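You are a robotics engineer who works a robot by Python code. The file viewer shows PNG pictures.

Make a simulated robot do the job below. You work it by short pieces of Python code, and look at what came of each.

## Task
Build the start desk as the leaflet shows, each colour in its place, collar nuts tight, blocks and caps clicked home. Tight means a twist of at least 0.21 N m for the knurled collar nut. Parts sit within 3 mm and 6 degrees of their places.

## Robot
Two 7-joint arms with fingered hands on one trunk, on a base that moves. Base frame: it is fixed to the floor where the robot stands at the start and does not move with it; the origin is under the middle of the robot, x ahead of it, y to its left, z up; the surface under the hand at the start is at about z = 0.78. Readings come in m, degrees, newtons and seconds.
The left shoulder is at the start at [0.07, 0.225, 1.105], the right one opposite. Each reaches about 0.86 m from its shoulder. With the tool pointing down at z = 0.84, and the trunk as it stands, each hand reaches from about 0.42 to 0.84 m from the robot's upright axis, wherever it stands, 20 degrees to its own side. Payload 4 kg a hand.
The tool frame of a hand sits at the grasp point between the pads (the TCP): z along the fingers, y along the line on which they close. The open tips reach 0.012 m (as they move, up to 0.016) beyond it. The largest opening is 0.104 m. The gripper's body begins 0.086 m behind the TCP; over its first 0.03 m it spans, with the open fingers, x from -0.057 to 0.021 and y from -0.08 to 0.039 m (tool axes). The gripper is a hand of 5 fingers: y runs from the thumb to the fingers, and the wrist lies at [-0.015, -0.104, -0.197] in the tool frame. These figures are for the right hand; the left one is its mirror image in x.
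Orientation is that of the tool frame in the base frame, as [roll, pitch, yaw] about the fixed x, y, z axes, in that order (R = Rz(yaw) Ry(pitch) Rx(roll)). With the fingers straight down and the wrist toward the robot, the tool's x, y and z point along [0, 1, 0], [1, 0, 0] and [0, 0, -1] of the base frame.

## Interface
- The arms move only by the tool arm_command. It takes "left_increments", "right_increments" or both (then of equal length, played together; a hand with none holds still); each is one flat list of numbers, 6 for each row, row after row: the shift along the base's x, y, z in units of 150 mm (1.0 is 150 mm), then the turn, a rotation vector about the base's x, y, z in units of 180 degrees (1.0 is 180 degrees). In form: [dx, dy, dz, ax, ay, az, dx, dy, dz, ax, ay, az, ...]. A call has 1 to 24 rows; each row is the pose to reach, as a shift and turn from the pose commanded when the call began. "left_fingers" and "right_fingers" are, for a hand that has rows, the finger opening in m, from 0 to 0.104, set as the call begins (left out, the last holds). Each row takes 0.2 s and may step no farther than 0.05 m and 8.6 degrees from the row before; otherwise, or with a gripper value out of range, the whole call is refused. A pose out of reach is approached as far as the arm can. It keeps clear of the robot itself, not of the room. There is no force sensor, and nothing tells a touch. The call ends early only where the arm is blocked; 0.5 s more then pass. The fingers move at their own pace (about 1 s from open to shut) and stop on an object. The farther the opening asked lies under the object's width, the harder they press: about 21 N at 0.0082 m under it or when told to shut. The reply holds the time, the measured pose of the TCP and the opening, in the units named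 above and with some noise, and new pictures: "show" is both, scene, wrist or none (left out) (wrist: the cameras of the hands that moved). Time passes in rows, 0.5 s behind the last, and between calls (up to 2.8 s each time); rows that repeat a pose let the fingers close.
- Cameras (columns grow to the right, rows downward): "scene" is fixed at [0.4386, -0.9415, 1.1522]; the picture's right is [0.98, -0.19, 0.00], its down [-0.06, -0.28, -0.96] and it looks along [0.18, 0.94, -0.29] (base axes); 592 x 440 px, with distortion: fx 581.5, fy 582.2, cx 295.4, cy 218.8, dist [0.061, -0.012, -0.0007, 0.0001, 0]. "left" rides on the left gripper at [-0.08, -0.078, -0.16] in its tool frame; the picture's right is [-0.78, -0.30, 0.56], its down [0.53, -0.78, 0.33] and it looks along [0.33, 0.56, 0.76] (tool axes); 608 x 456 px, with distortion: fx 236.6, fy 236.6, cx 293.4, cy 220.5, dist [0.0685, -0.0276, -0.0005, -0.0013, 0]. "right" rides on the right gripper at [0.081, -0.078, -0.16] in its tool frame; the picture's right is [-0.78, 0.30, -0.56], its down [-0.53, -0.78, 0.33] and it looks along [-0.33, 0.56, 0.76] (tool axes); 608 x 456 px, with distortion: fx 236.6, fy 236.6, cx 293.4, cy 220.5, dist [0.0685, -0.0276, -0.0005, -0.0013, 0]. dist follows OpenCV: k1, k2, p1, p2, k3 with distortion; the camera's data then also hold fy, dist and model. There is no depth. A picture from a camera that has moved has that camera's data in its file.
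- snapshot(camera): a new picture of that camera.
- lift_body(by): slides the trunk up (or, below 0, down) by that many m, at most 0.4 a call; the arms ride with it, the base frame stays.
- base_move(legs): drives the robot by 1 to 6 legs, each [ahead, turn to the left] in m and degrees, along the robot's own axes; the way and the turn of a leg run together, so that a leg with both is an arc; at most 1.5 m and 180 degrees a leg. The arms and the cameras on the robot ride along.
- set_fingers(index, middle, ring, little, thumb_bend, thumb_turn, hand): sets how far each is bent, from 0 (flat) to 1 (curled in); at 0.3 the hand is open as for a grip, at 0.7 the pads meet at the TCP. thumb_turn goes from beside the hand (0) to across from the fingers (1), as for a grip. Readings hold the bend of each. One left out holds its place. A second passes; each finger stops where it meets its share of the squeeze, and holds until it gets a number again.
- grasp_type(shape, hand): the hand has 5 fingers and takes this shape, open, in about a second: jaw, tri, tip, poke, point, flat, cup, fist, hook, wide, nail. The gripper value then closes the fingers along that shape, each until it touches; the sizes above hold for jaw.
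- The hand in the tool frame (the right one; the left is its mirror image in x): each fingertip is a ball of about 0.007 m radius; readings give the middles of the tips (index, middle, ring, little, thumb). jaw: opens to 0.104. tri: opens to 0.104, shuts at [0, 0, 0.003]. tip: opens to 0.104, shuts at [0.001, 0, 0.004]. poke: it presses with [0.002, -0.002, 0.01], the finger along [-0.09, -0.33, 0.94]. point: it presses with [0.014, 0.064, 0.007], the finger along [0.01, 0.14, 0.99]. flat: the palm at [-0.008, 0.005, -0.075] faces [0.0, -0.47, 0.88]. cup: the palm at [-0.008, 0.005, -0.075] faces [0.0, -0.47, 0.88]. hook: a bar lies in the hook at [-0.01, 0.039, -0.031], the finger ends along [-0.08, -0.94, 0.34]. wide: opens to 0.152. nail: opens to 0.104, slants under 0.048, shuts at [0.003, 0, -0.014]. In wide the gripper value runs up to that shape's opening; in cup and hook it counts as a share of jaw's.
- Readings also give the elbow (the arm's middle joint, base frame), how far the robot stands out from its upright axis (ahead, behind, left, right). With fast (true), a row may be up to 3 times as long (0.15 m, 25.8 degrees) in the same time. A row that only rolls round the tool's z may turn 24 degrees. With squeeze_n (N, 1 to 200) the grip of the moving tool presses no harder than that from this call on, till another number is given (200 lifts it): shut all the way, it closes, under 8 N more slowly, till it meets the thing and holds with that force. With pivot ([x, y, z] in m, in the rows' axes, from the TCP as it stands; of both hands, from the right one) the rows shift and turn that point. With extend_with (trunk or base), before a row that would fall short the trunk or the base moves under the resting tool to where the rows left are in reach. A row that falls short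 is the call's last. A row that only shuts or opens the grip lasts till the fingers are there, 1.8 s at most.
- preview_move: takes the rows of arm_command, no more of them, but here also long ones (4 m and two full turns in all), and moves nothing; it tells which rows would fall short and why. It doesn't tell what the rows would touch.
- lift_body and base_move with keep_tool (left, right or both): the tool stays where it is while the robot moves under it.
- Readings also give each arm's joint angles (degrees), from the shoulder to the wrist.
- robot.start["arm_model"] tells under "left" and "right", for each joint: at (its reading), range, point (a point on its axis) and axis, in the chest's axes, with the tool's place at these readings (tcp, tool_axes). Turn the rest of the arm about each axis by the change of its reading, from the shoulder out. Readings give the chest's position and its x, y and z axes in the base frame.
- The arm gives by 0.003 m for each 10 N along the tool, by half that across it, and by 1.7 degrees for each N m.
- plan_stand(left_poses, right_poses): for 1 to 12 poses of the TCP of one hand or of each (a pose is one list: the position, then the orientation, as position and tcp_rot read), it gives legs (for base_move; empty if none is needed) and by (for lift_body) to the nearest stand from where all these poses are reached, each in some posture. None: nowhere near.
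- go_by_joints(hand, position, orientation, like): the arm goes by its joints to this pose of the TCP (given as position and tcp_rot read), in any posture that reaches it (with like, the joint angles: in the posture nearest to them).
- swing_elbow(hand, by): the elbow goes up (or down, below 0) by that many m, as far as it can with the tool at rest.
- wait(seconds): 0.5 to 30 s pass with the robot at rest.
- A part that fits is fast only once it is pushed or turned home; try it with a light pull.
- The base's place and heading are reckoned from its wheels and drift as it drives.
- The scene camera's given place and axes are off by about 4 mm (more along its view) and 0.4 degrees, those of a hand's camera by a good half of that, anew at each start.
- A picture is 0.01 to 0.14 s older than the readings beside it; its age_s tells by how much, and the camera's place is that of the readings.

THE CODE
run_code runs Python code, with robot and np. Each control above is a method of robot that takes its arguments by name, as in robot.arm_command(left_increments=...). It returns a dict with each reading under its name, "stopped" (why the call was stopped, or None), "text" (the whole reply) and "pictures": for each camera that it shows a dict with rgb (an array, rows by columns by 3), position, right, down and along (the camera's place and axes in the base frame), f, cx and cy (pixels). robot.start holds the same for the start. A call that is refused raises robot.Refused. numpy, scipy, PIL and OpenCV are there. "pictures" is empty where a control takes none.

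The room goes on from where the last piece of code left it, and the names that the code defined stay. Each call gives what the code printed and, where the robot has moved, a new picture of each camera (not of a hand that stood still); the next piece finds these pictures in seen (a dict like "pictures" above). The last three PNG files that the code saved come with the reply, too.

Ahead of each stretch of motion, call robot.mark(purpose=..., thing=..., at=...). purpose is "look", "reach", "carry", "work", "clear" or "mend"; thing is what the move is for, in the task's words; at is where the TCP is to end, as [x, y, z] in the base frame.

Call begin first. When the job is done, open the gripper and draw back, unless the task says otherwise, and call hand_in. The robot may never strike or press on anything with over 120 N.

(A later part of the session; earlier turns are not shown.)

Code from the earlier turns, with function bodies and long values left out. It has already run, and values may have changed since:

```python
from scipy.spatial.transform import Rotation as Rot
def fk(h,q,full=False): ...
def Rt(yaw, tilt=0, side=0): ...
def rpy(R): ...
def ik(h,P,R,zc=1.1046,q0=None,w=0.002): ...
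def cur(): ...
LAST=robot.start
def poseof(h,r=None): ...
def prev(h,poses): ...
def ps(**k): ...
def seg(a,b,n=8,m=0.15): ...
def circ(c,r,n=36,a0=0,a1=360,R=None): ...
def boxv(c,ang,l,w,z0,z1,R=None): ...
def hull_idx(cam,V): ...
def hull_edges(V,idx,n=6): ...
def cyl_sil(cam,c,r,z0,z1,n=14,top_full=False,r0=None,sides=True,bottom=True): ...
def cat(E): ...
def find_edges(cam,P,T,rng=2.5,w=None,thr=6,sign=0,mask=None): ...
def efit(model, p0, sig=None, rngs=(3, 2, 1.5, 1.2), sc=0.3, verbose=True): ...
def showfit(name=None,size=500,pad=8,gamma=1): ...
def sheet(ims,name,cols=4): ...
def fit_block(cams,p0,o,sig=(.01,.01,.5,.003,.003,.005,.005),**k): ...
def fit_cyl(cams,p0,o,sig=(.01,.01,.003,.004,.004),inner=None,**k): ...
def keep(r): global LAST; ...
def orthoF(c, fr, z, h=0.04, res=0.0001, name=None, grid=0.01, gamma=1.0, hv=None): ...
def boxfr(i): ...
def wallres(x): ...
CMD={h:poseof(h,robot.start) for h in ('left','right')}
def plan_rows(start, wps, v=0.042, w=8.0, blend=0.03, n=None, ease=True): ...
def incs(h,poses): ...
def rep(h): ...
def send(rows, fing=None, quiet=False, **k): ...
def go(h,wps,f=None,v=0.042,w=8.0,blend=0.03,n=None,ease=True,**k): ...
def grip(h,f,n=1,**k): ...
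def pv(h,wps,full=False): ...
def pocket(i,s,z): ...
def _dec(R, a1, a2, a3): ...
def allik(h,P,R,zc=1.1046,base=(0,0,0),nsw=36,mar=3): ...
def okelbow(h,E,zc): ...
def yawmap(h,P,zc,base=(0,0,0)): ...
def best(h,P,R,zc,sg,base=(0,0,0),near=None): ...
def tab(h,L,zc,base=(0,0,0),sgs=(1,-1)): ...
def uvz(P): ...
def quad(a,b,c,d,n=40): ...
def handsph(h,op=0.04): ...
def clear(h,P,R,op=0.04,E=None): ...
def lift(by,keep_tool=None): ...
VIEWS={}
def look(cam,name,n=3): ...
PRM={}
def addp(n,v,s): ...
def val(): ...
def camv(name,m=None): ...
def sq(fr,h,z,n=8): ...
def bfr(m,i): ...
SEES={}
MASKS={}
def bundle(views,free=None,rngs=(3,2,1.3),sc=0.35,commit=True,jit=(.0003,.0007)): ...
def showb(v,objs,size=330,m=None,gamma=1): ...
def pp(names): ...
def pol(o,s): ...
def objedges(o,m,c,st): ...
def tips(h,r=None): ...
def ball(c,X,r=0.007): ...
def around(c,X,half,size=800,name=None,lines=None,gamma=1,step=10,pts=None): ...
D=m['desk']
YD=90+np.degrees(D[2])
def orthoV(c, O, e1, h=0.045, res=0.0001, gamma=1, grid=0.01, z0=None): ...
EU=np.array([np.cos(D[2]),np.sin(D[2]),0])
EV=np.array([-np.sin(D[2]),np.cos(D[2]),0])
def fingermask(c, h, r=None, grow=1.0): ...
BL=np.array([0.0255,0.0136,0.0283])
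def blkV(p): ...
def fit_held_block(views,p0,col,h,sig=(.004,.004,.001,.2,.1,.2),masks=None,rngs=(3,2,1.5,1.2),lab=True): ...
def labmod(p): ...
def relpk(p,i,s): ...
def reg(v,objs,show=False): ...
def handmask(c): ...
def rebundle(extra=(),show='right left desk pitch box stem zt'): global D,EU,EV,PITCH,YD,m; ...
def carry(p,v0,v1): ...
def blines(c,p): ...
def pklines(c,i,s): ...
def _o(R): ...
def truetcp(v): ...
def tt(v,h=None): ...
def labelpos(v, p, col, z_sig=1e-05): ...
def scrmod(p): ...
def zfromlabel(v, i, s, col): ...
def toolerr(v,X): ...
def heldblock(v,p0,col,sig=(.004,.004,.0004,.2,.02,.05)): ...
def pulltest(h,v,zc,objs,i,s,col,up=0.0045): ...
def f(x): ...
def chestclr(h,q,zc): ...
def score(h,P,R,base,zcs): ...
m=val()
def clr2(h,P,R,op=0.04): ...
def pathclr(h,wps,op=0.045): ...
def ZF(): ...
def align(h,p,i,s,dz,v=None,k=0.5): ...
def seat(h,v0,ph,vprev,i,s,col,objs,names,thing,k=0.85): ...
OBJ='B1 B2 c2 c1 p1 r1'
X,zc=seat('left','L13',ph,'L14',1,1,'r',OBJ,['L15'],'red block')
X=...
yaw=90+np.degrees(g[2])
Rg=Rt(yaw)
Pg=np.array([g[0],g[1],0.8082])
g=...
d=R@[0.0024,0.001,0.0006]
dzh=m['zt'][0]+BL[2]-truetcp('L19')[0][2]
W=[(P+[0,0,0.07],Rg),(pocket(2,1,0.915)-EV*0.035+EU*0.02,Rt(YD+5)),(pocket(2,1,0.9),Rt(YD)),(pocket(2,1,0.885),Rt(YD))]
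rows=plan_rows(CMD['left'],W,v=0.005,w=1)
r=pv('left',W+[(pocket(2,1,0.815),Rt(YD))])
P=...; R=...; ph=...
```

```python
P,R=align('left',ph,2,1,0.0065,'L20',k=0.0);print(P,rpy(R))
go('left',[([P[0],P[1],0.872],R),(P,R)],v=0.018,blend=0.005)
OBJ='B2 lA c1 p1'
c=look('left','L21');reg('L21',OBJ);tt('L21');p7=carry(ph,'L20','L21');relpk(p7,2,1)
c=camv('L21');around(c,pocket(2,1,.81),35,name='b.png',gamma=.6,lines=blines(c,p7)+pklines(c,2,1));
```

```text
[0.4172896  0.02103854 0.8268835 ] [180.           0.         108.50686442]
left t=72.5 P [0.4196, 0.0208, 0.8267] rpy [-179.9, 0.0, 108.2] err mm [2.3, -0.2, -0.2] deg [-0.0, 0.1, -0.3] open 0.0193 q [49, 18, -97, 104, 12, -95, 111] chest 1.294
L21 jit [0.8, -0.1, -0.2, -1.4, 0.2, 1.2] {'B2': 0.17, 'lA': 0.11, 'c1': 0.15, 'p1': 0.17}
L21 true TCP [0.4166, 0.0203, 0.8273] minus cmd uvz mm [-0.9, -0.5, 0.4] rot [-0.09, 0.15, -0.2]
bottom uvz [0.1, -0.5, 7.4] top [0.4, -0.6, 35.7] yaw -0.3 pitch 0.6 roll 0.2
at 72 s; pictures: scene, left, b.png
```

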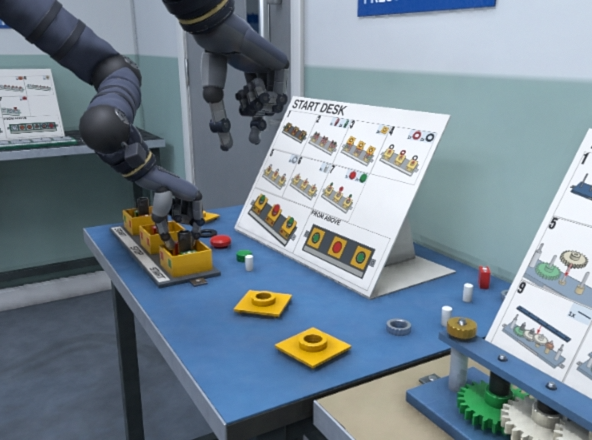

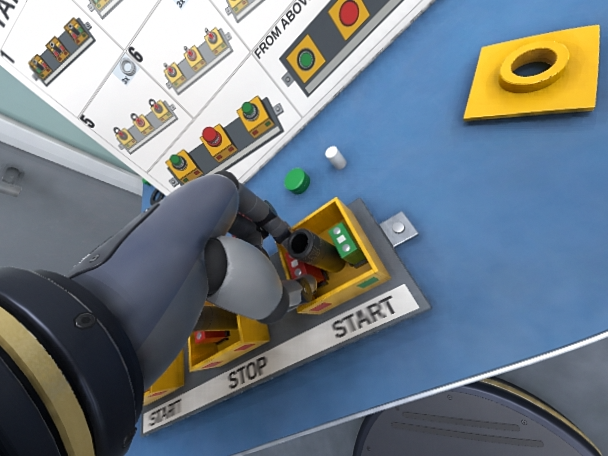

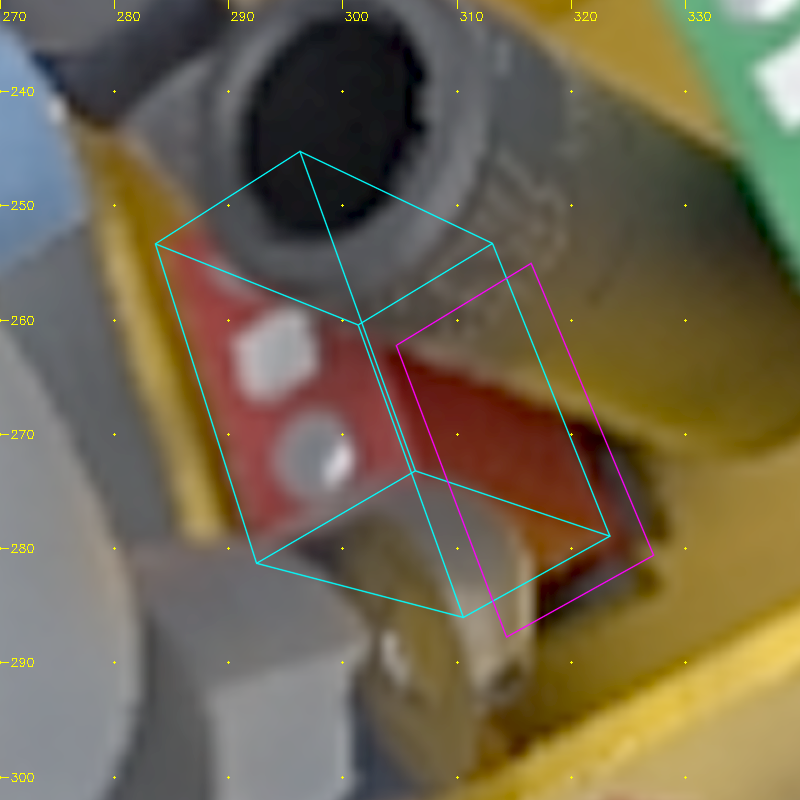

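```python
X,zc=seat('left','L20',ph,'L21',2,1,'r',OBJ,['L22'],'red block')
if X[2]<m['box'][2]-0.0008:
    X=pulltest('left','L23',zc,OBJ,2,1,'r')
    sheet([around(camv(v),pocket(2,1,.81),35,gamma=.6) for v in ('L22','L23')],'a.png',2)
else: around(camv('L22'),pocket(2,1,.81),35,gamma=.6,name='a.png')
```

```text
left t=73.8 P [0.4182, 0.02, 0.8233] rpy [179.8, 0.4, 108.4] err mm [1.2, -1.4, 9.7] deg [-0.3, -0.3, -0.1] open 0.0197 q [48, 18, -98, 103, 11, -94, 111] chest 1.295
L22 jit [0.2, 1.1, 0.0, -2.8, -0.1, 2.1] {'B2': 0.09, 'lA': 0.1, 'c1': 0.16, 'p1': 0.15}
L22 true TCP [0.4169, 0.019, 0.8231] minus cmd uvz mm [-0.9, -2.3, 9.6] rot [-0.22, -0.24, -0.1]
bottom uvz [0.1, -2.0, 3.3] top [0.3, -1.9, 31.6] yaw -0.2 pitch 0.3 roll -0.0
L22 top z 0.8214 side miss mm [-1.0, 0.9] yaw 6.9
top under rim mm 2.4
left t=75.3 P [0.4179, 0.0202, 0.8293] rpy [-179.9, 0.1, 108.3] err mm [0.9, -1.2, 2.0] deg [-0.1, 0.1, -0.2] open 0.021 q [49, 18, -98, 104, 12, -95, 111] chest 1.295
L23 jit [0.5, 0.3, -0.1, -2.0, 0.8, 0.2] {'B2': 0.13, 'lA': 0.09, 'c1': 0.17, 'p1': 0.19}
L23 true TCP [0.416, 0.0202, 0.8274] minus cmd uvz mm [-1.4, -0.8, 0.1] rot [-0.04, 0.07, -0.21]
L23 top z 0.8189 side miss mm [0.9, -0.9] yaw -1.5
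at 75 s; pictures: scene, a.png
```

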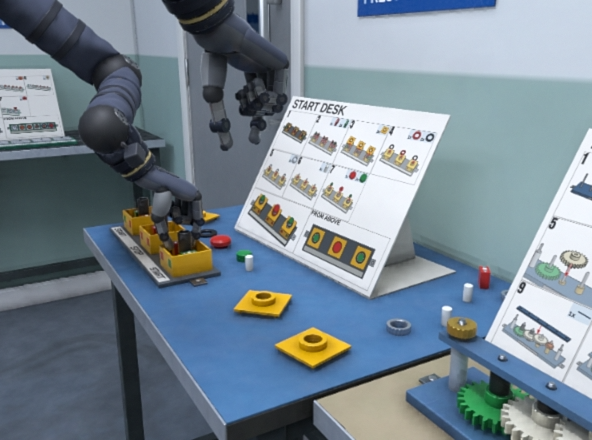

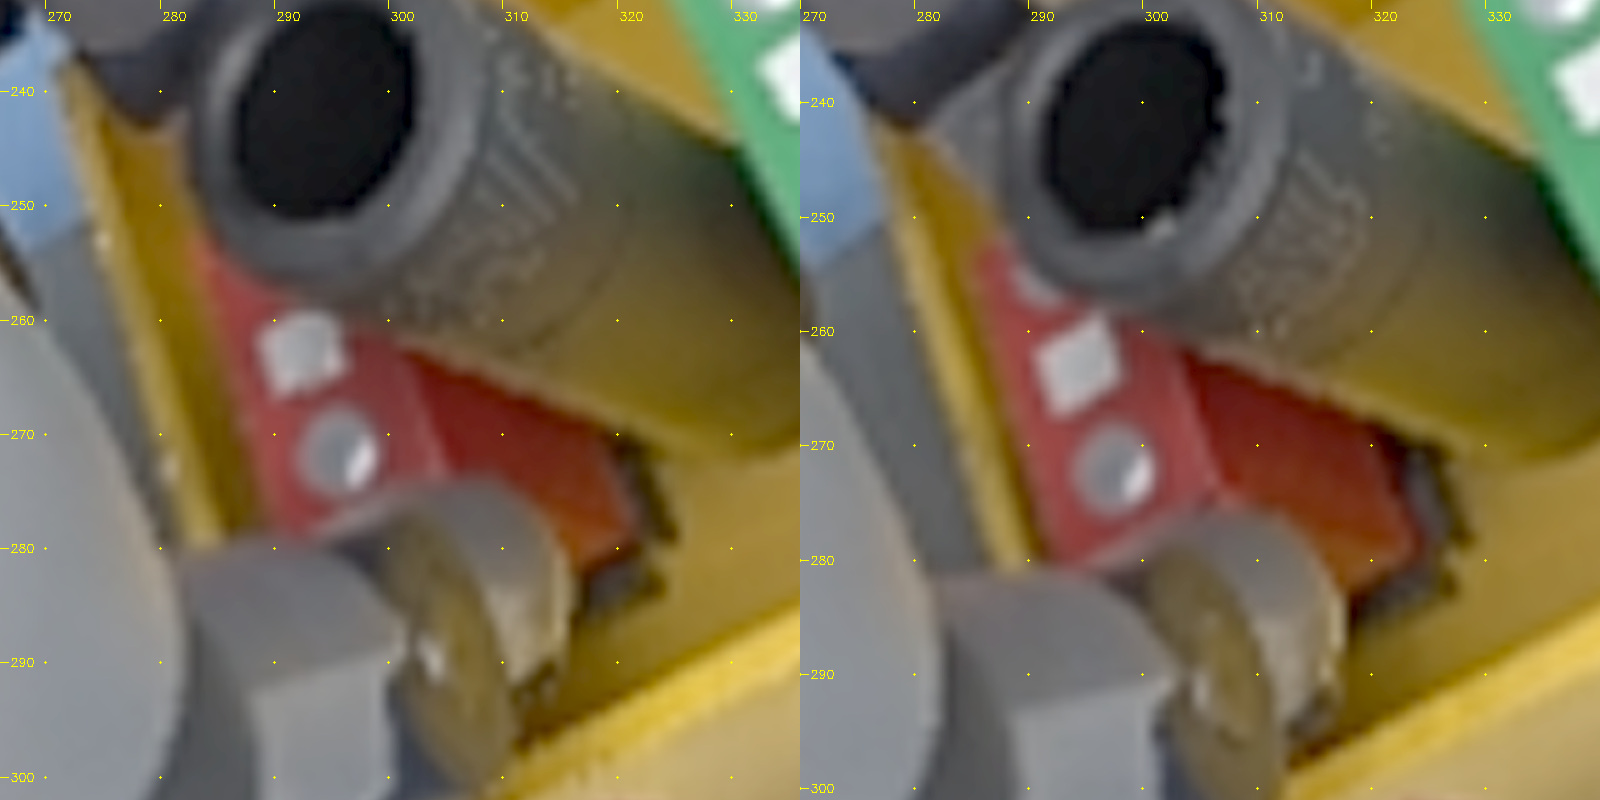

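```python
ims=[]
for v in ('L21','L22','L23'):
    c=camv(v);p0=carry(ph,'L20',v);q=heldblock(v,p0,'r',sig=(.003,.003,.0005 if v!='L22' else .0015,.1,.02,.1));relpk(q,2,1)
    ims.append(around(c,pocket(2,1,.805),30,size=600,gamma=.55,lines=blines(c,q)+pklines(c,2,1),step=0))
for v,i in (('L7',0),('L8',0),('L9',0)):
    c=camv(v);k=pocket(i,1,ZF()+BL[2]);ims.append(around(c,pocket(i,1,.805),30,size=600,gamma=.55,lines=blines(c,np.r_[k,D[2],0,0])+pklines(c,i,1),step=0))
sheet(ims,'a.png',3)
print(VIEWS['L21']['read']['left_fingertips'],VIEWS['L22']['read']['left_fingertips'],VIEWS['L23']['read']['left_fingertips'])
s=look('scene','S10');around(camv('S10'),pocket(2,1,.83),40,name='b.png',gamma=.7);
```

```text
fit [0.4178, 0.0234, 0.8275, 0.3333, 0.022, -0.0249] sd [0.0001, 0.0003, 0.0004, 0.0102, 0.0073, 0.0096] n 45 mad 0.19
bottom uvz [-0.2, -1.1, 7.3] top [0.4, -0.4, 35.5] yaw 0.4 pitch 1.3 roll -1.4
fit [0.4184, 0.0234, 0.8241, 0.3341, 0.0101, -0.0249] sd [0.0003, 0.0005, 0.0008, 0.0124, 0.008, 0.0085] n 40 mad 0.20
bottom uvz [0.7, -1.3, 3.8] top [1.0, -0.6, 32.1] yaw 0.4 pitch 0.6 roll -1.4
fit [0.417, 0.0229, 0.8279, 0.3061, 0.0214, -0.0198] sd [0.0001, 0.0003, 0.0004, 0.0109, 0.0073, 0.0089] n 45 mad 0.18
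bottom uvz [-1.1, -1.2, 7.6] top [-0.5, -0.6, 35.9] yaw -1.2 pitch 1.2 roll -1.1
[[-0.0001, 0.0157, 0.0041], [0.0075, -0.0019, -0.0591], [0.0242, -0.0032, -0.0645], [0.037, -0.0059, -0.0702], [0.0001, -0.0186, 0.0032]] [[-0.0001, 0.0157, 0.0041], [0.0075, -0.0019, -0.0591], [0.0242, -0.0032, -0.0645], [0.037, -0.0059, -0.0702], [0.001, -0.0177, 0.0022]] [[-0.0013, 0.017, 0.0041], [0.0088, -0.0028, -0.0539], [0.0249, -0.0068, -0.0621], [0.0363, -0.0066, -0.068], [0.0002, -0.0195, 0.003]]
at 75 s; pictures: a.png, b.png
```

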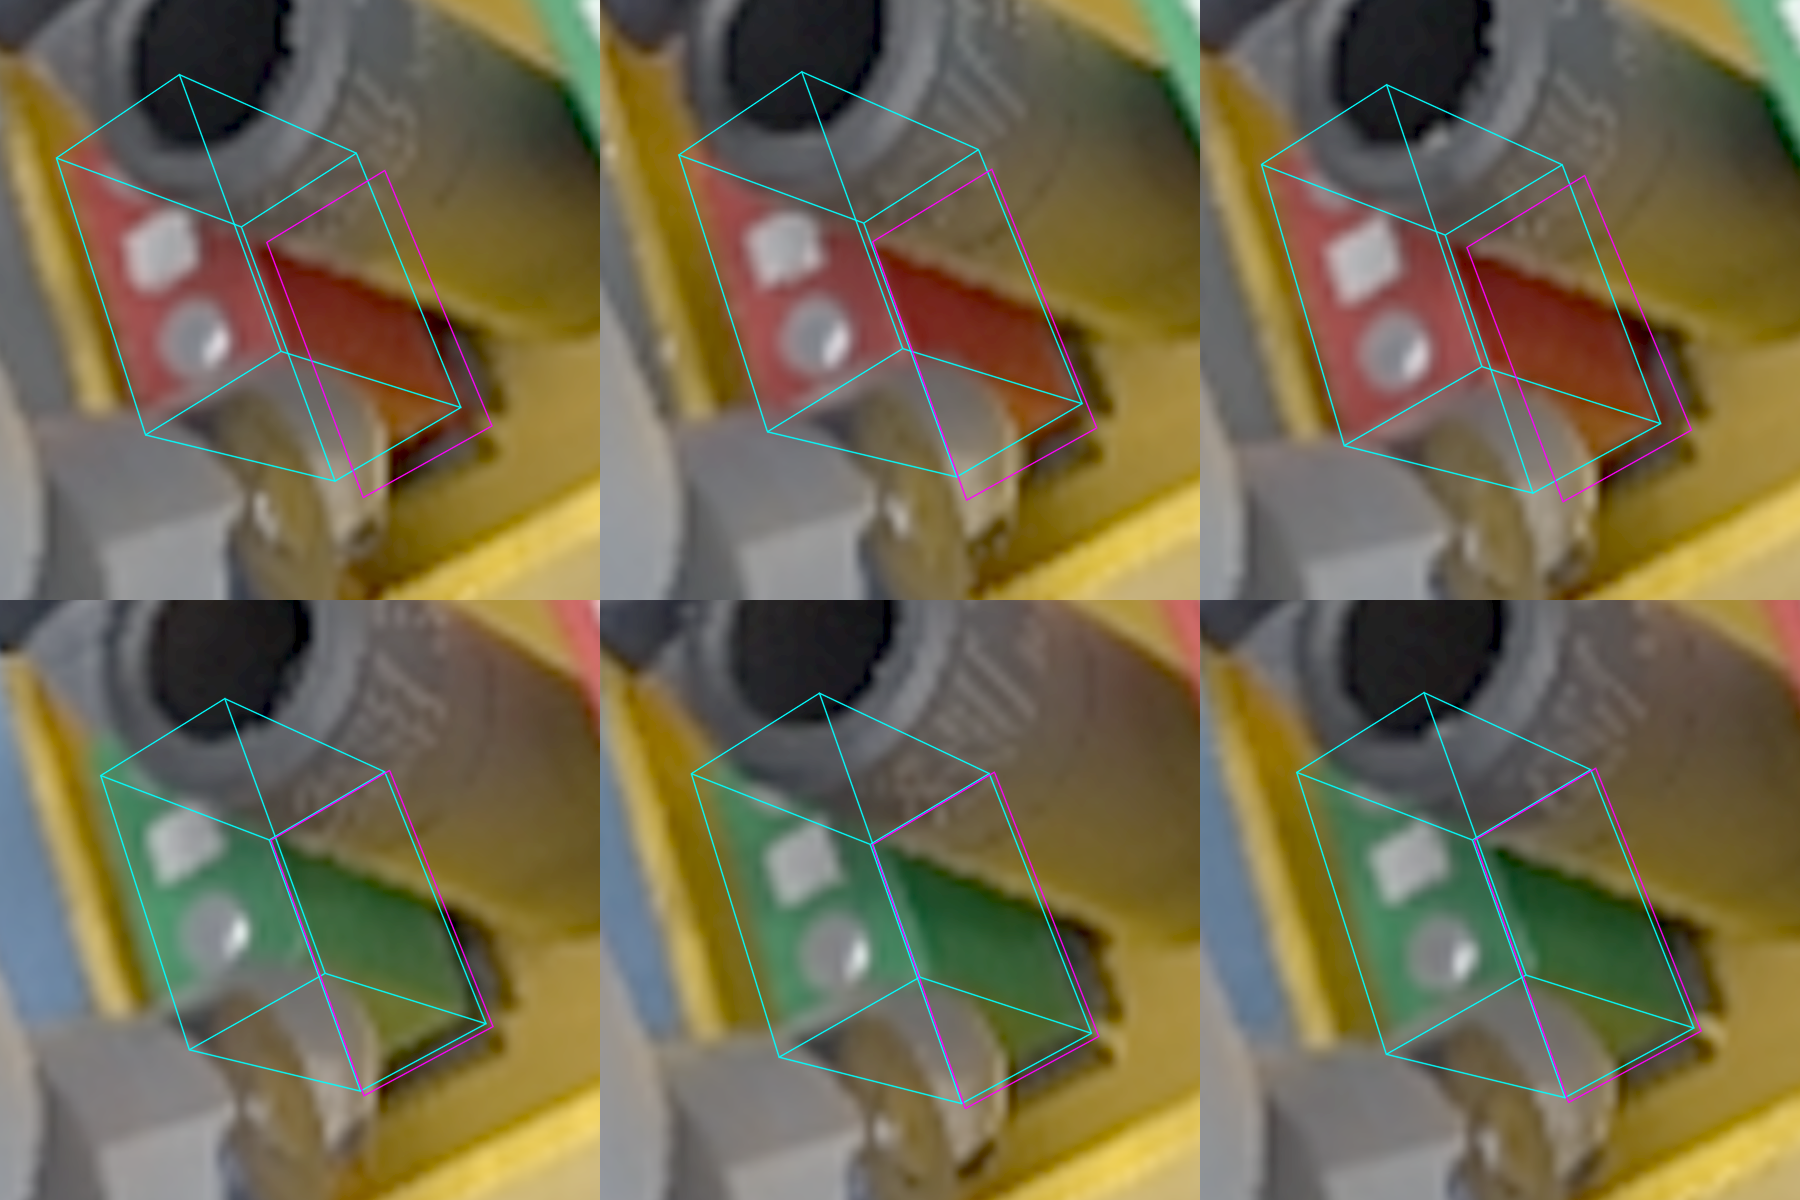

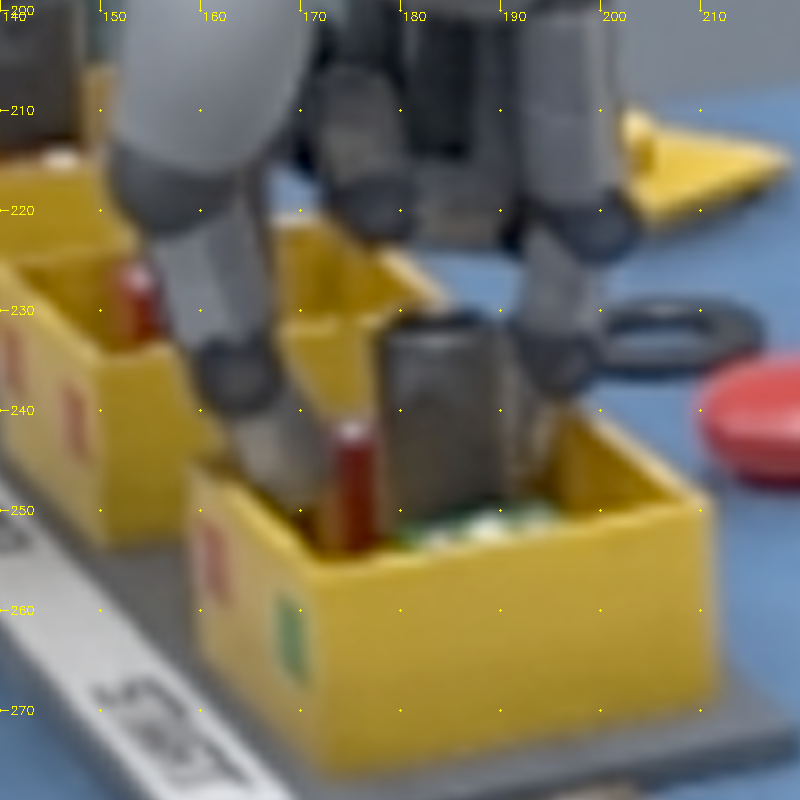

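```python
robot.mark(purpose='mend',thing='red block',at=pocket(2,1,0.82).tolist())
P,R=CMD['left'];P=P+EU*0.0007+EV*0.0014;R=Rot.from_euler('z',0.5,degrees=True).as_matrix()@R
send({'left':[(np.r_[P[:2],z],R) for z in (P[2],P[2]-0.001,P[2]-0.0035,P[2]-0.0062)]},{'left':0.0},squeeze_n=18)
look('left','L24');reg('L24',OBJ);tt('L24');p0=carry(ph,'L20','L24');relpk(p0,2,1);q=heldblock('L24',p0,'r',sig=(.003,.003,.0005,.1,.02,.1));relpk(q,2,1)
c=camv('L24');around(c,pocket(2,1,.805),30,size=700,gamma=.55,lines=blines(c,q)+pklines(c,2,1),step=0,name='a.png');
```

```text
left t=76.4 P [0.4182, 0.0208, 0.8236] rpy [180.0, 0.1, 108.7] err mm [1.0, -2.2, 2.5] deg [-0.1, -0.0, -0.3] open 0.0203 q [48, 18, -98, 103, 12, -95, 112] chest 1.296
L24 jit [0.2, -0.7, -0.2, 0.4, 0.5, -0.6] {'B2': 0.15, 'lA': 0.04, 'c1': 0.15, 'p1': 0.18}
L24 true TCP [0.4163, 0.0216, 0.8231] minus cmd uvz mm [-1.3, -1.0, 1.9] rot [-0.09, -0.0, -0.21]
bottom uvz [0.3, 0.8, 3.2] top [0.5, 0.7, 31.5] yaw 0.2 pitch 0.5 roll 0.2
fit [0.4178, 0.0249, 0.8238, 0.3055, 0.0296, -0.0512] sd [0.0001, 0.0003, 0.0004, 0.0118, 0.0077, 0.0084] n 42 mad 0.16
bottom uvz [0.0, -0.4, 3.6] top [0.9, 1.1, 31.8] yaw -1.2 pitch 1.7 roll -2.9
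at 76 s; pictures: scene, left, a.png
```

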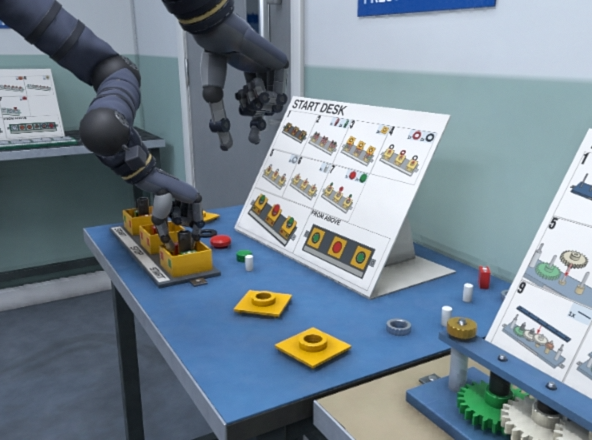

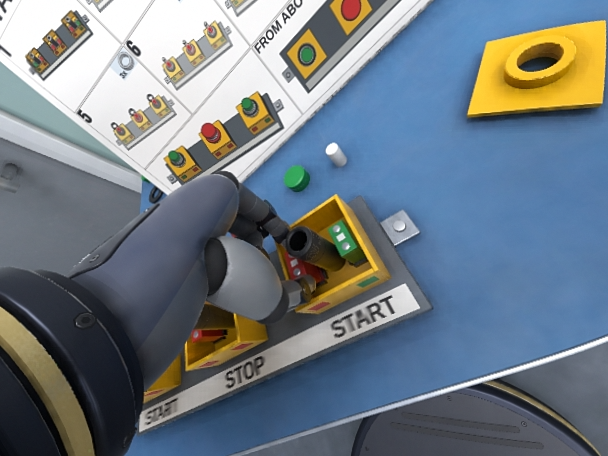

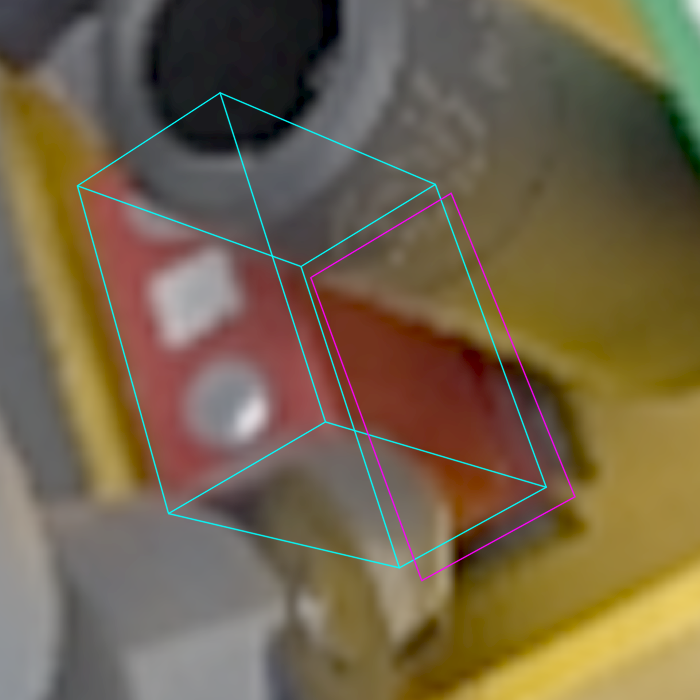

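```python
c=look('left','L25',8);PRM['jL25']=[x.copy() for x in PRM['jL24']];s=look('scene','S11',8);r=look('right','R17',8)
reg('L25',OBJ);tt('L25');reg('R17','B2 lA lB p1 c1')
c=camv('L25');s=camv('S11');r=camv('R17')
k=pocket(2,1,0);fr=[k[0],k[1],D[2]];k0=pocket(0,1,0);fr0=[k0[0],k0[1],D[2]];zf=ZF()
sheet([orthoF(c,fr,zf+0.003,h=0.02,res=0.00007,grid=0.005,gamma=.5),orthoF(camv('L22'),fr,zf+0.003,h=0.02,res=0.00007,grid=0.005,gamma=.5),orthoF(camv('L20'),fr,zf+0.003,h=0.02,res=0.00007,grid=0.005,gamma=.5),
       orthoF(camv('L8'),fr0,zf+0.003,h=0.02,res=0.00007,grid=0.005,gamma=.5),orthoF(camv('L14'),[*pocket(1,1,0)[:2],D[2]],zf+0.003,h=0.02,res=0.00007,grid=0.005,gamma=.5),orthoF(camv('L13'),[*pocket(1,-1,0)[:2],D[2]],zf+0.003,h=0.02,res=0.00007,grid=0.005,gamma=.5)],'a.png',3)
sheet([orthoV(s,pocket(2,1,0.8235),EU,h=0.04,gamma=.6),orthoV(s,pocket(1,1,0.8235),EU,h=0.04,gamma=.6)],'b.png',2)
around(r,pocket(2,0,.83),45,name='c.png',gamma=.7);
```

```text
L25 jit [0.2, -0.7, -0.2, 0.4, 0.5, -0.6] {'B2': 0.14, 'lA': 0.05, 'c1': 0.12, 'p1': 0.17}
L25 true TCP [0.4163, 0.0216, 0.8231] minus cmd uvz mm [-1.3, -1.0, 1.9] rot [-0.09, -0.0, -0.21]
R17 jit [0.1, 0.1, -0.4, -0.4, -0.7, -0.4] {'B2': 0.25, 'lA': 0.08, 'lB': 0.13, 'p1': 0.18, 'c1': 0.18}
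at 76 s; pictures: a.png, b.png, c.png
```

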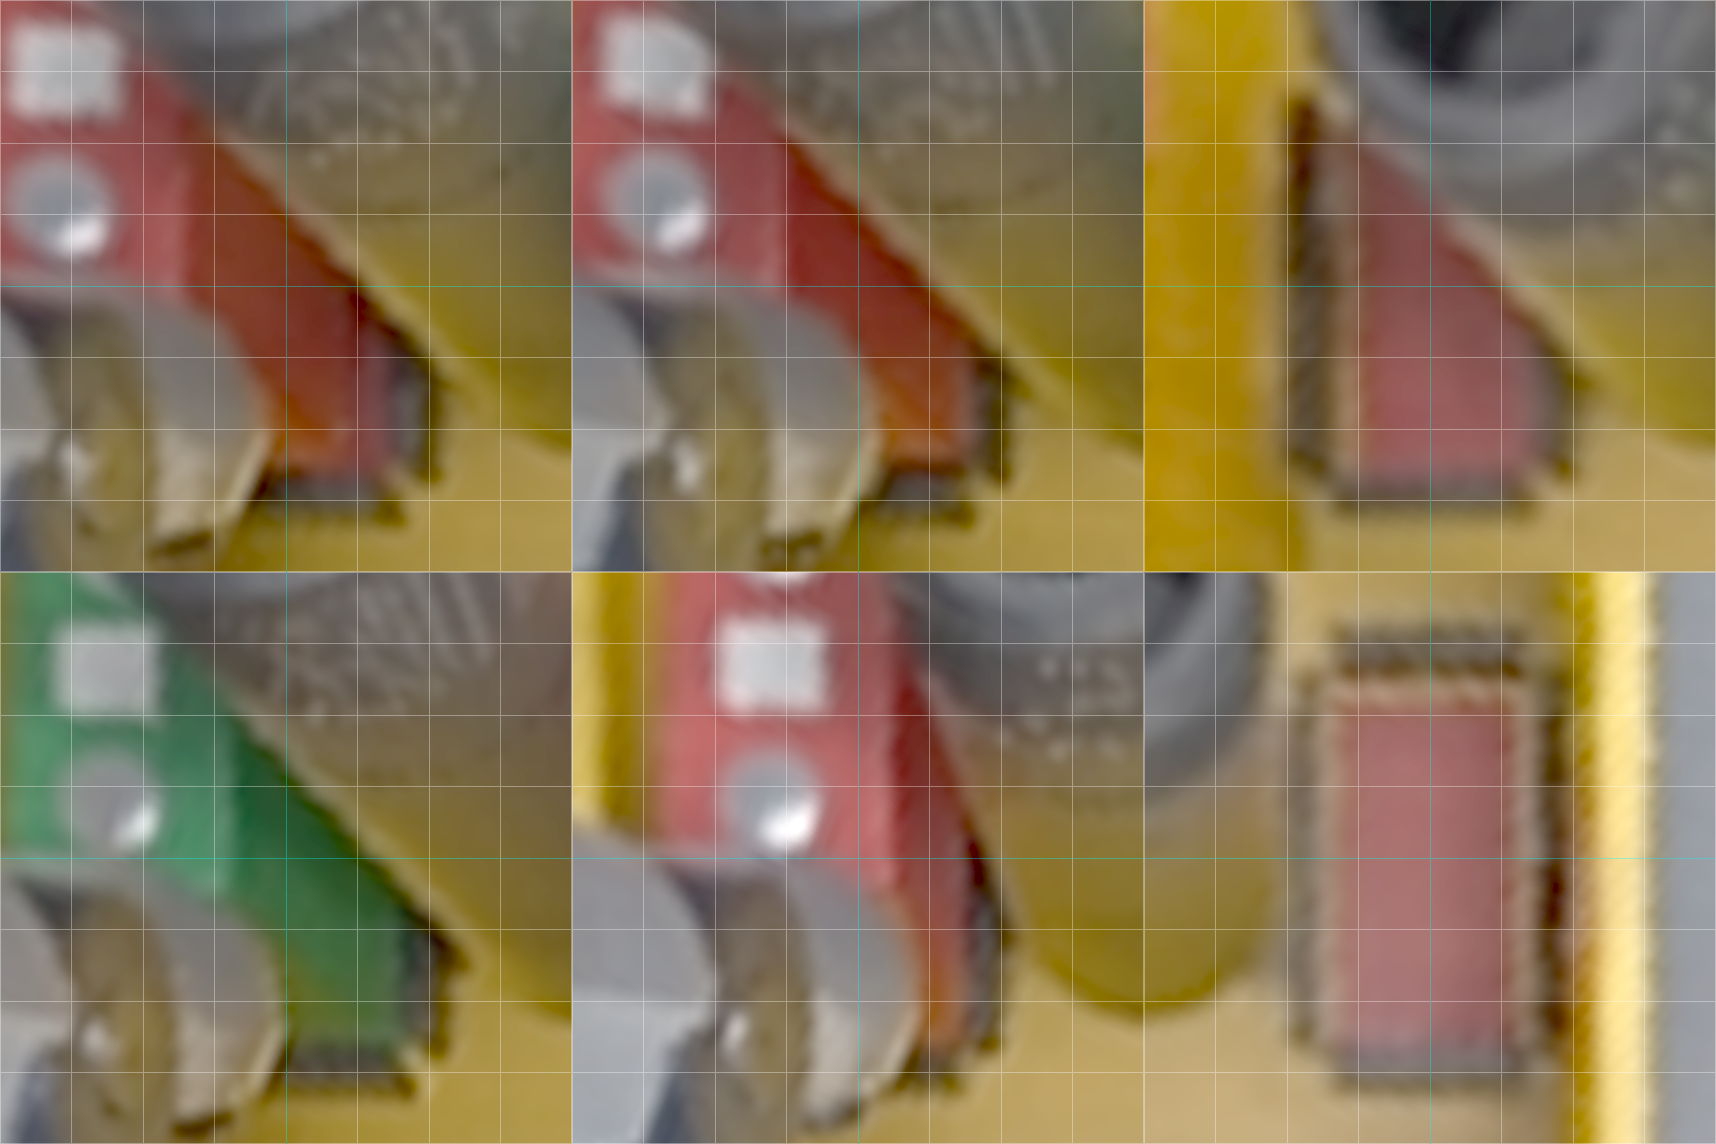

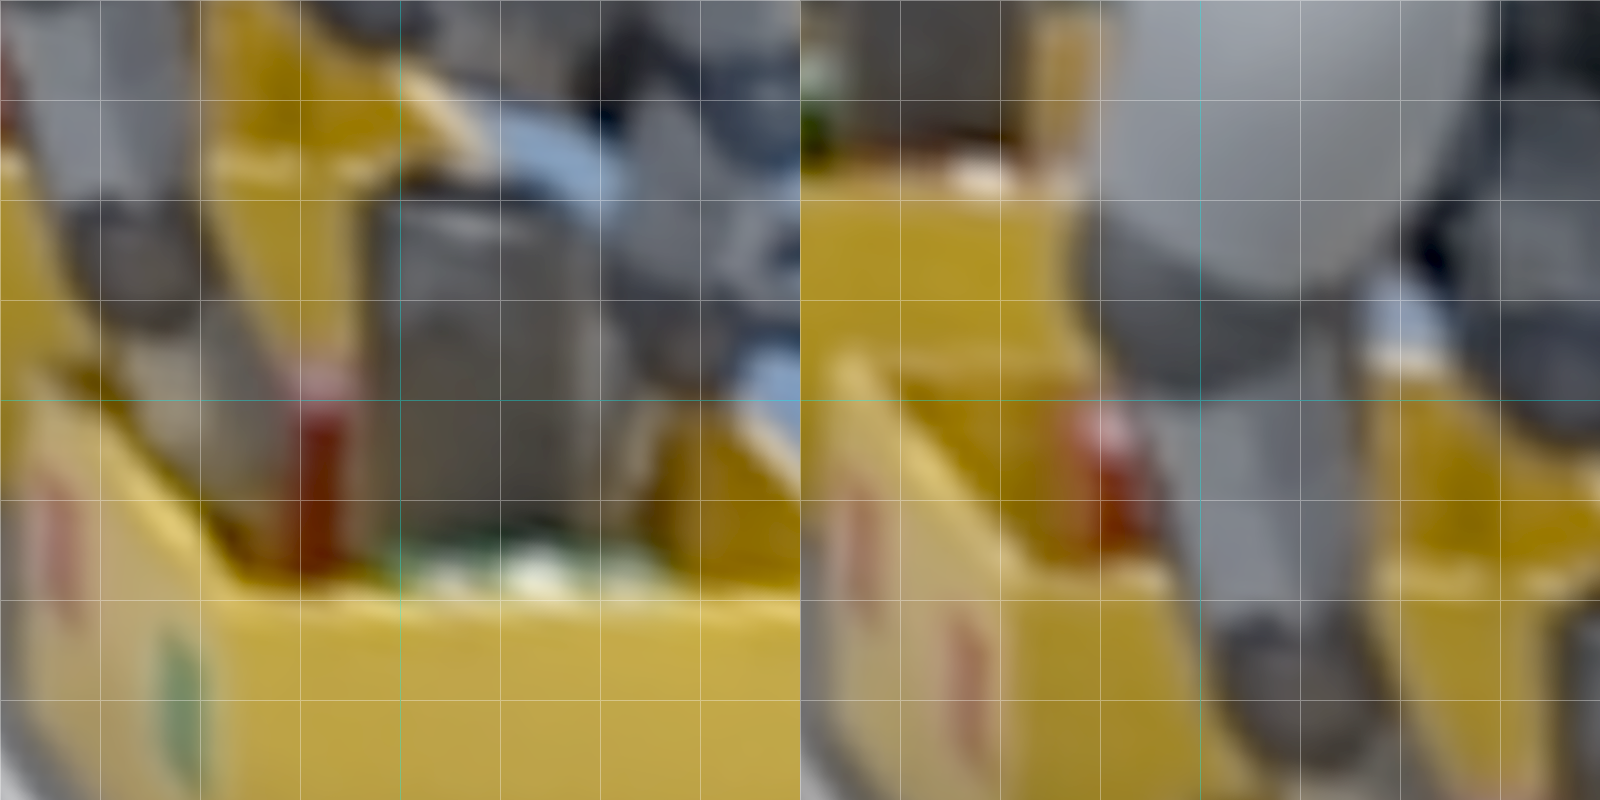

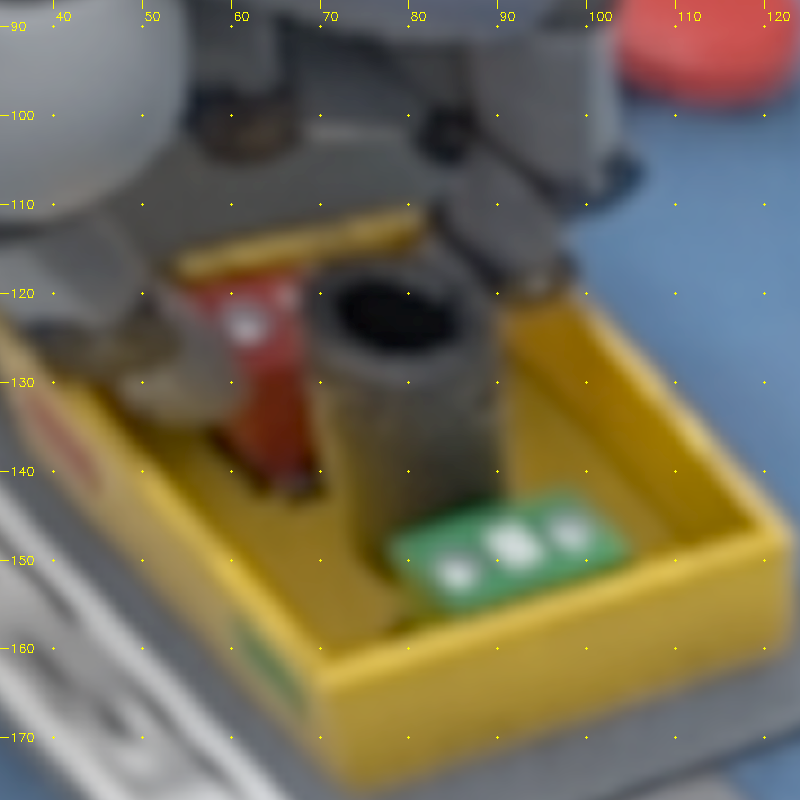

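```python
P,R=CMD['left']
Rr=Rot.from_rotvec(-EU*np.radians(2.5)).as_matrix()
P=P+np.array([0,0,0.0035])-EV*0.0005+EU*0.0002;R=Rr@R
send({'left':[(P-[0,0,0.001],CMD['left'][1]),(P,R)]})
c=look('left','L26',6);reg('L26',OBJ);tt('L26');c=camv('L26')
zb=truetcp('L26')[0][2]-0.8231+zf+0.0043;print(zb-zf)
sheet([orthoF(c,fr,zb,h=0.02,res=0.00005,grid=0.005,gamma=.5),orthoF(c,fr,zb+BL[2],h=0.02,res=0.00005,grid=0.005,gamma=.5)],'a.png',2)
```

```text
left t=77.3 P [0.4179, 0.022, 0.8252] rpy [-179.8, 2.7, 108.8] err mm [0.3, -0.6, 0.6] deg [-0.2, 0.1, -0.2] open 0.0202 q [48, 19, -97, 105, 10, -93, 113] chest 1.295
L26 jit [0.8, -0.2, -0.3, -1.0, 0.4, 0.6] {'B2': 0.21, 'lA': 0.1, 'c1': 0.18, 'p1': 0.12}
L26 true TCP [0.4155, 0.0215, 0.8247] minus cmd uvz mm [-2.3, -0.4, 0.1] rot [-0.11, 0.08, -0.23]
0.00593790948040529
at 77 s; pictures: scene, a.png
```

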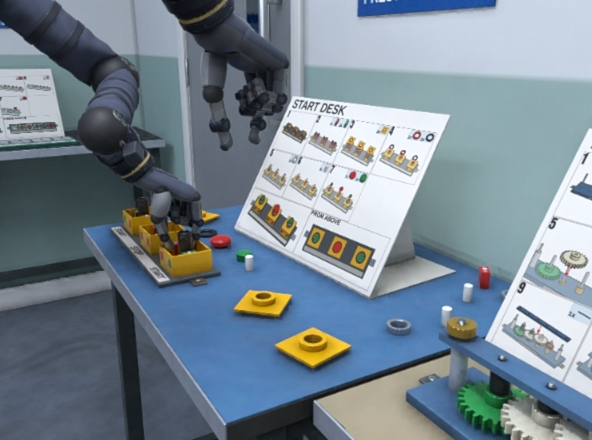

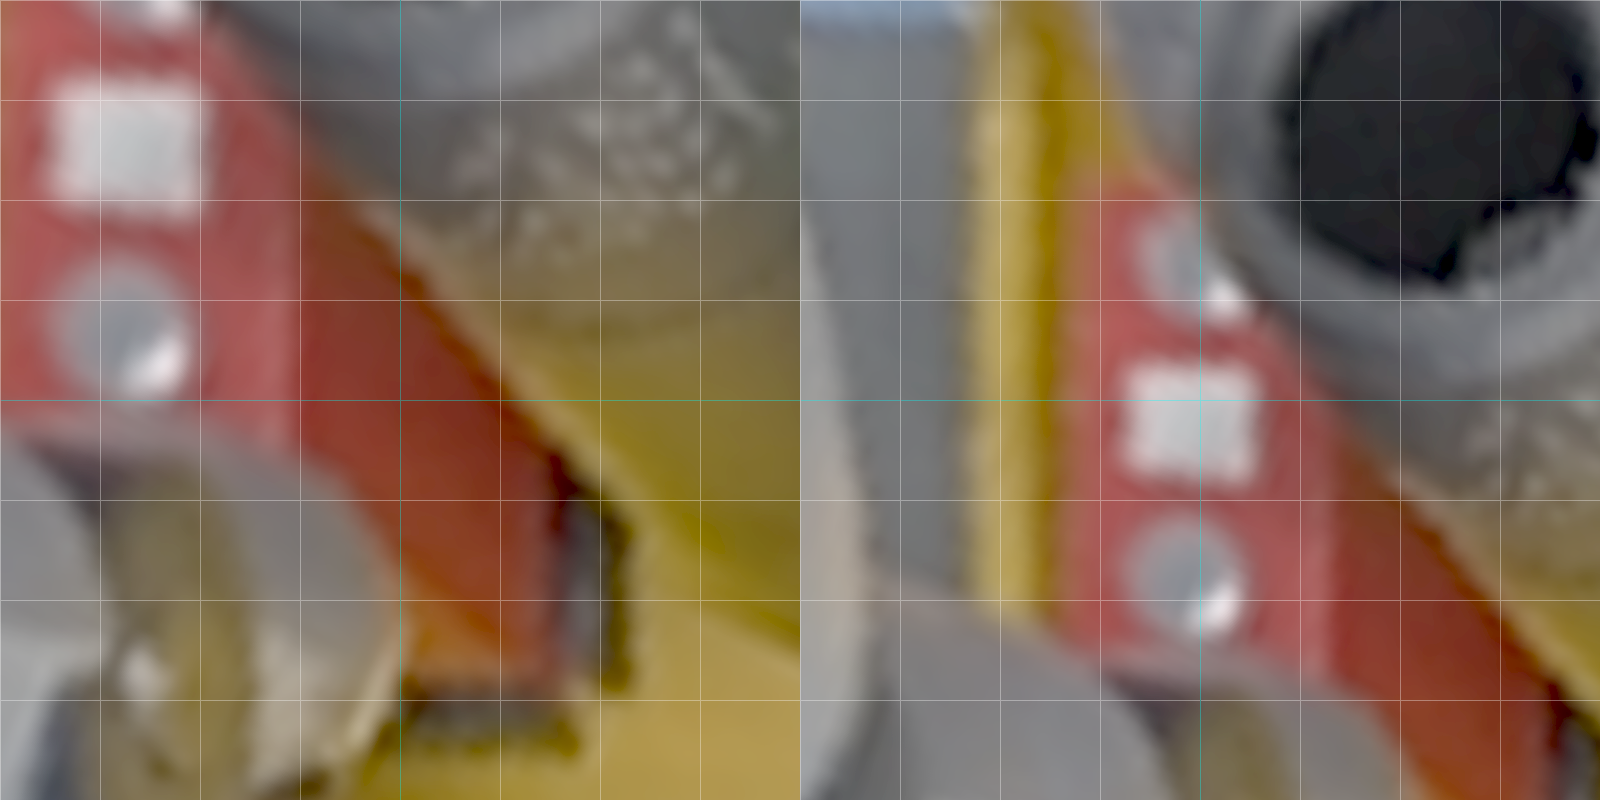

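```python
P,R=CMD['left'];P=P+EU*0.0009-EV*0.0003
send({'left':[(np.r_[P[:2],z],R) for z in (P[2],P[2]-0.002,P[2]-0.0045,P[2]-0.0065)]})
c=look('left','L27',4);reg('L27',OBJ);tt('L27');c=camv('L27')
sheet([orthoF(c,fr,zf+0.003,h=0.02,res=0.00005,grid=0.005,gamma=.5),orthoF(c,fr,0.8214,h=0.02,res=0.00005,grid=0.005,gamma=.5)],'a.png',2)
```

```text
left t=78.4 P [0.4187, 0.0206, 0.8239] rpy [179.9, 2.9, 108.7] err mm [0.2, -2.0, 5.8] deg [-0.3, -0.2, -0.3] open 0.0203 q [48, 19, -97, 104, 10, -93, 113] chest 1.295
L27 jit [0.6, 0.3, -0.6, -1.1, 1.7, 2.0] {'B2': 0.16, 'lA': 0.1, 'c1': 0.19, 'p1': 0.14}
L27 true TCP [0.417, 0.0211, 0.8234] minus cmd uvz mm [-1.9, -1.0, 5.2] rot [-0.17, -0.12, -0.19]
at 78 s; pictures: scene, a.png
```

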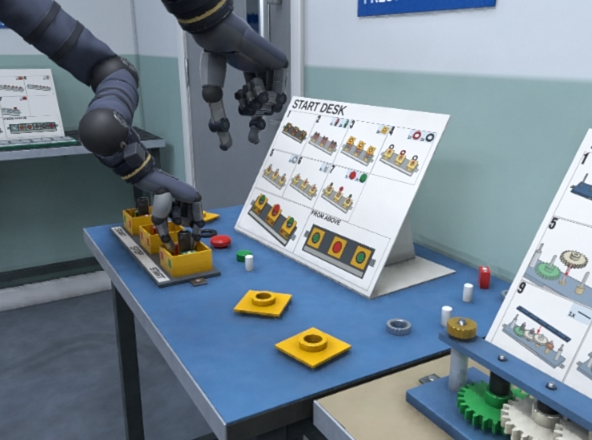

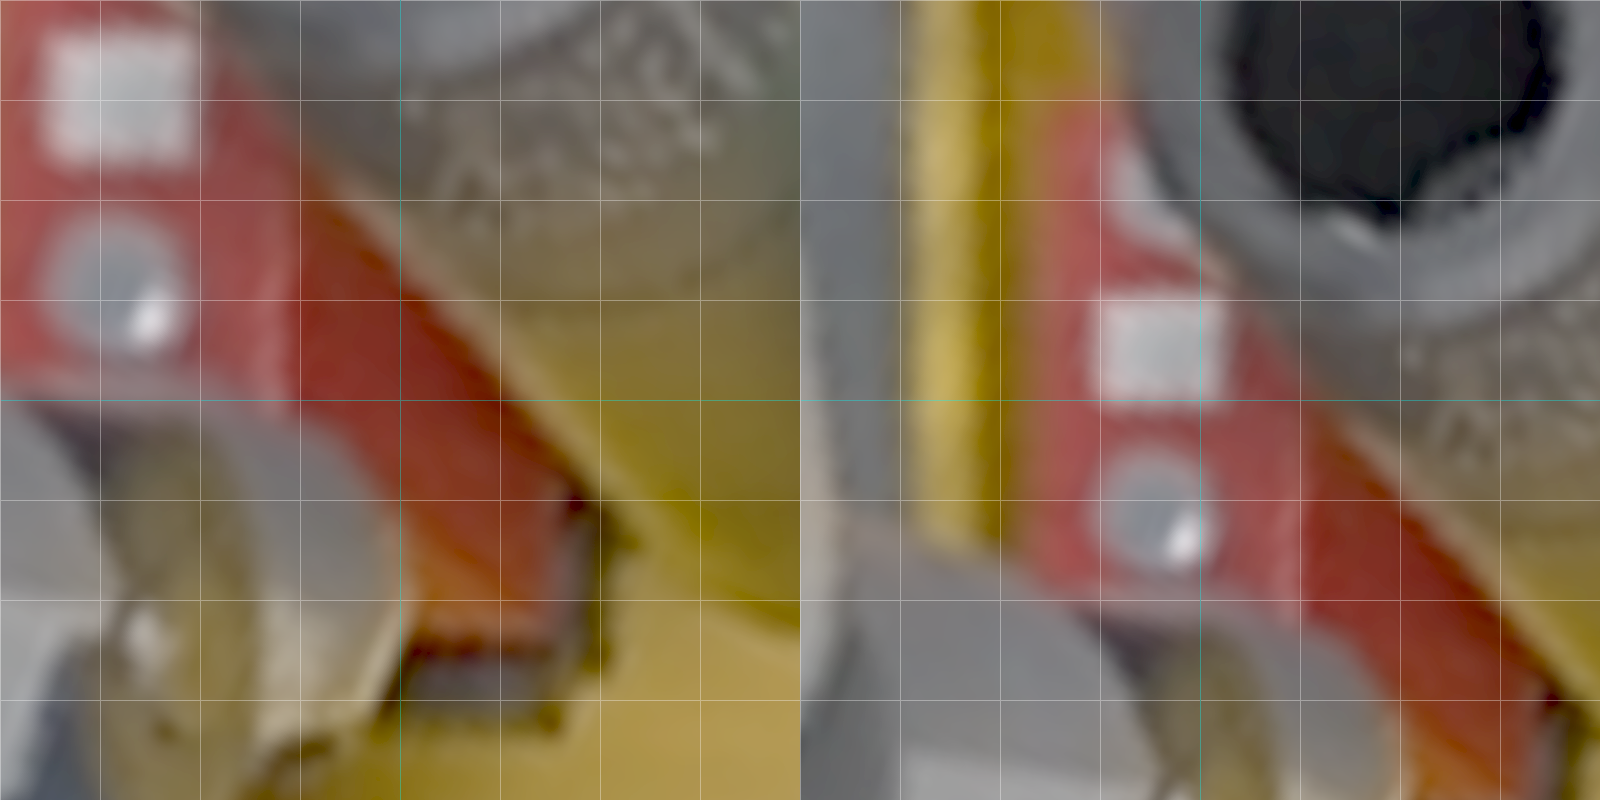

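```python
P,R=CMD['left'];xy=P[:2];xy2=xy+(EV*0.0008-EU*0.0005)[:2]
send({'left':[(np.r_[xy,0.8215],R),(np.r_[xy,0.8227],R),(np.r_[xy2,0.8227],R),(np.r_[xy2,0.8222],R),(np.r_[xy2,0.8207],R)]})
c=look('left','L28',4);reg('L28',OBJ);tt('L28');c=camv('L28')
sheet([orthoF(c,fr,zf+0.003,h=0.02,res=0.00005,grid=0.005,gamma=.5),orthoF(c,fr,0.8214,h=0.02,res=0.00005,grid=0.005,gamma=.5)],'a.png',2)
```

```text
left t=79.7 P [0.4185, 0.022, 0.8236] rpy [180.0, 2.8, 108.7] err mm [0.7, -1.2, 2.9] deg [-0.3, -0.1, -0.3] open 0.0203 q [48, 19, -97, 104, 10, -93, 113] chest 1.295
L28 jit [-0.1, 0.3, 1.3, -2.9, -1.3, 0.8] {'B2': 0.11, 'lA': 0.12, 'c1': 0.15, 'p1': 0.15}
L28 true TCP [0.4165, 0.0219, 0.8237] minus cmd uvz mm [-1.6, -0.8, 3.0] rot [-0.05, -0.03, -0.19]
at 80 s; pictures: scene, a.png
```

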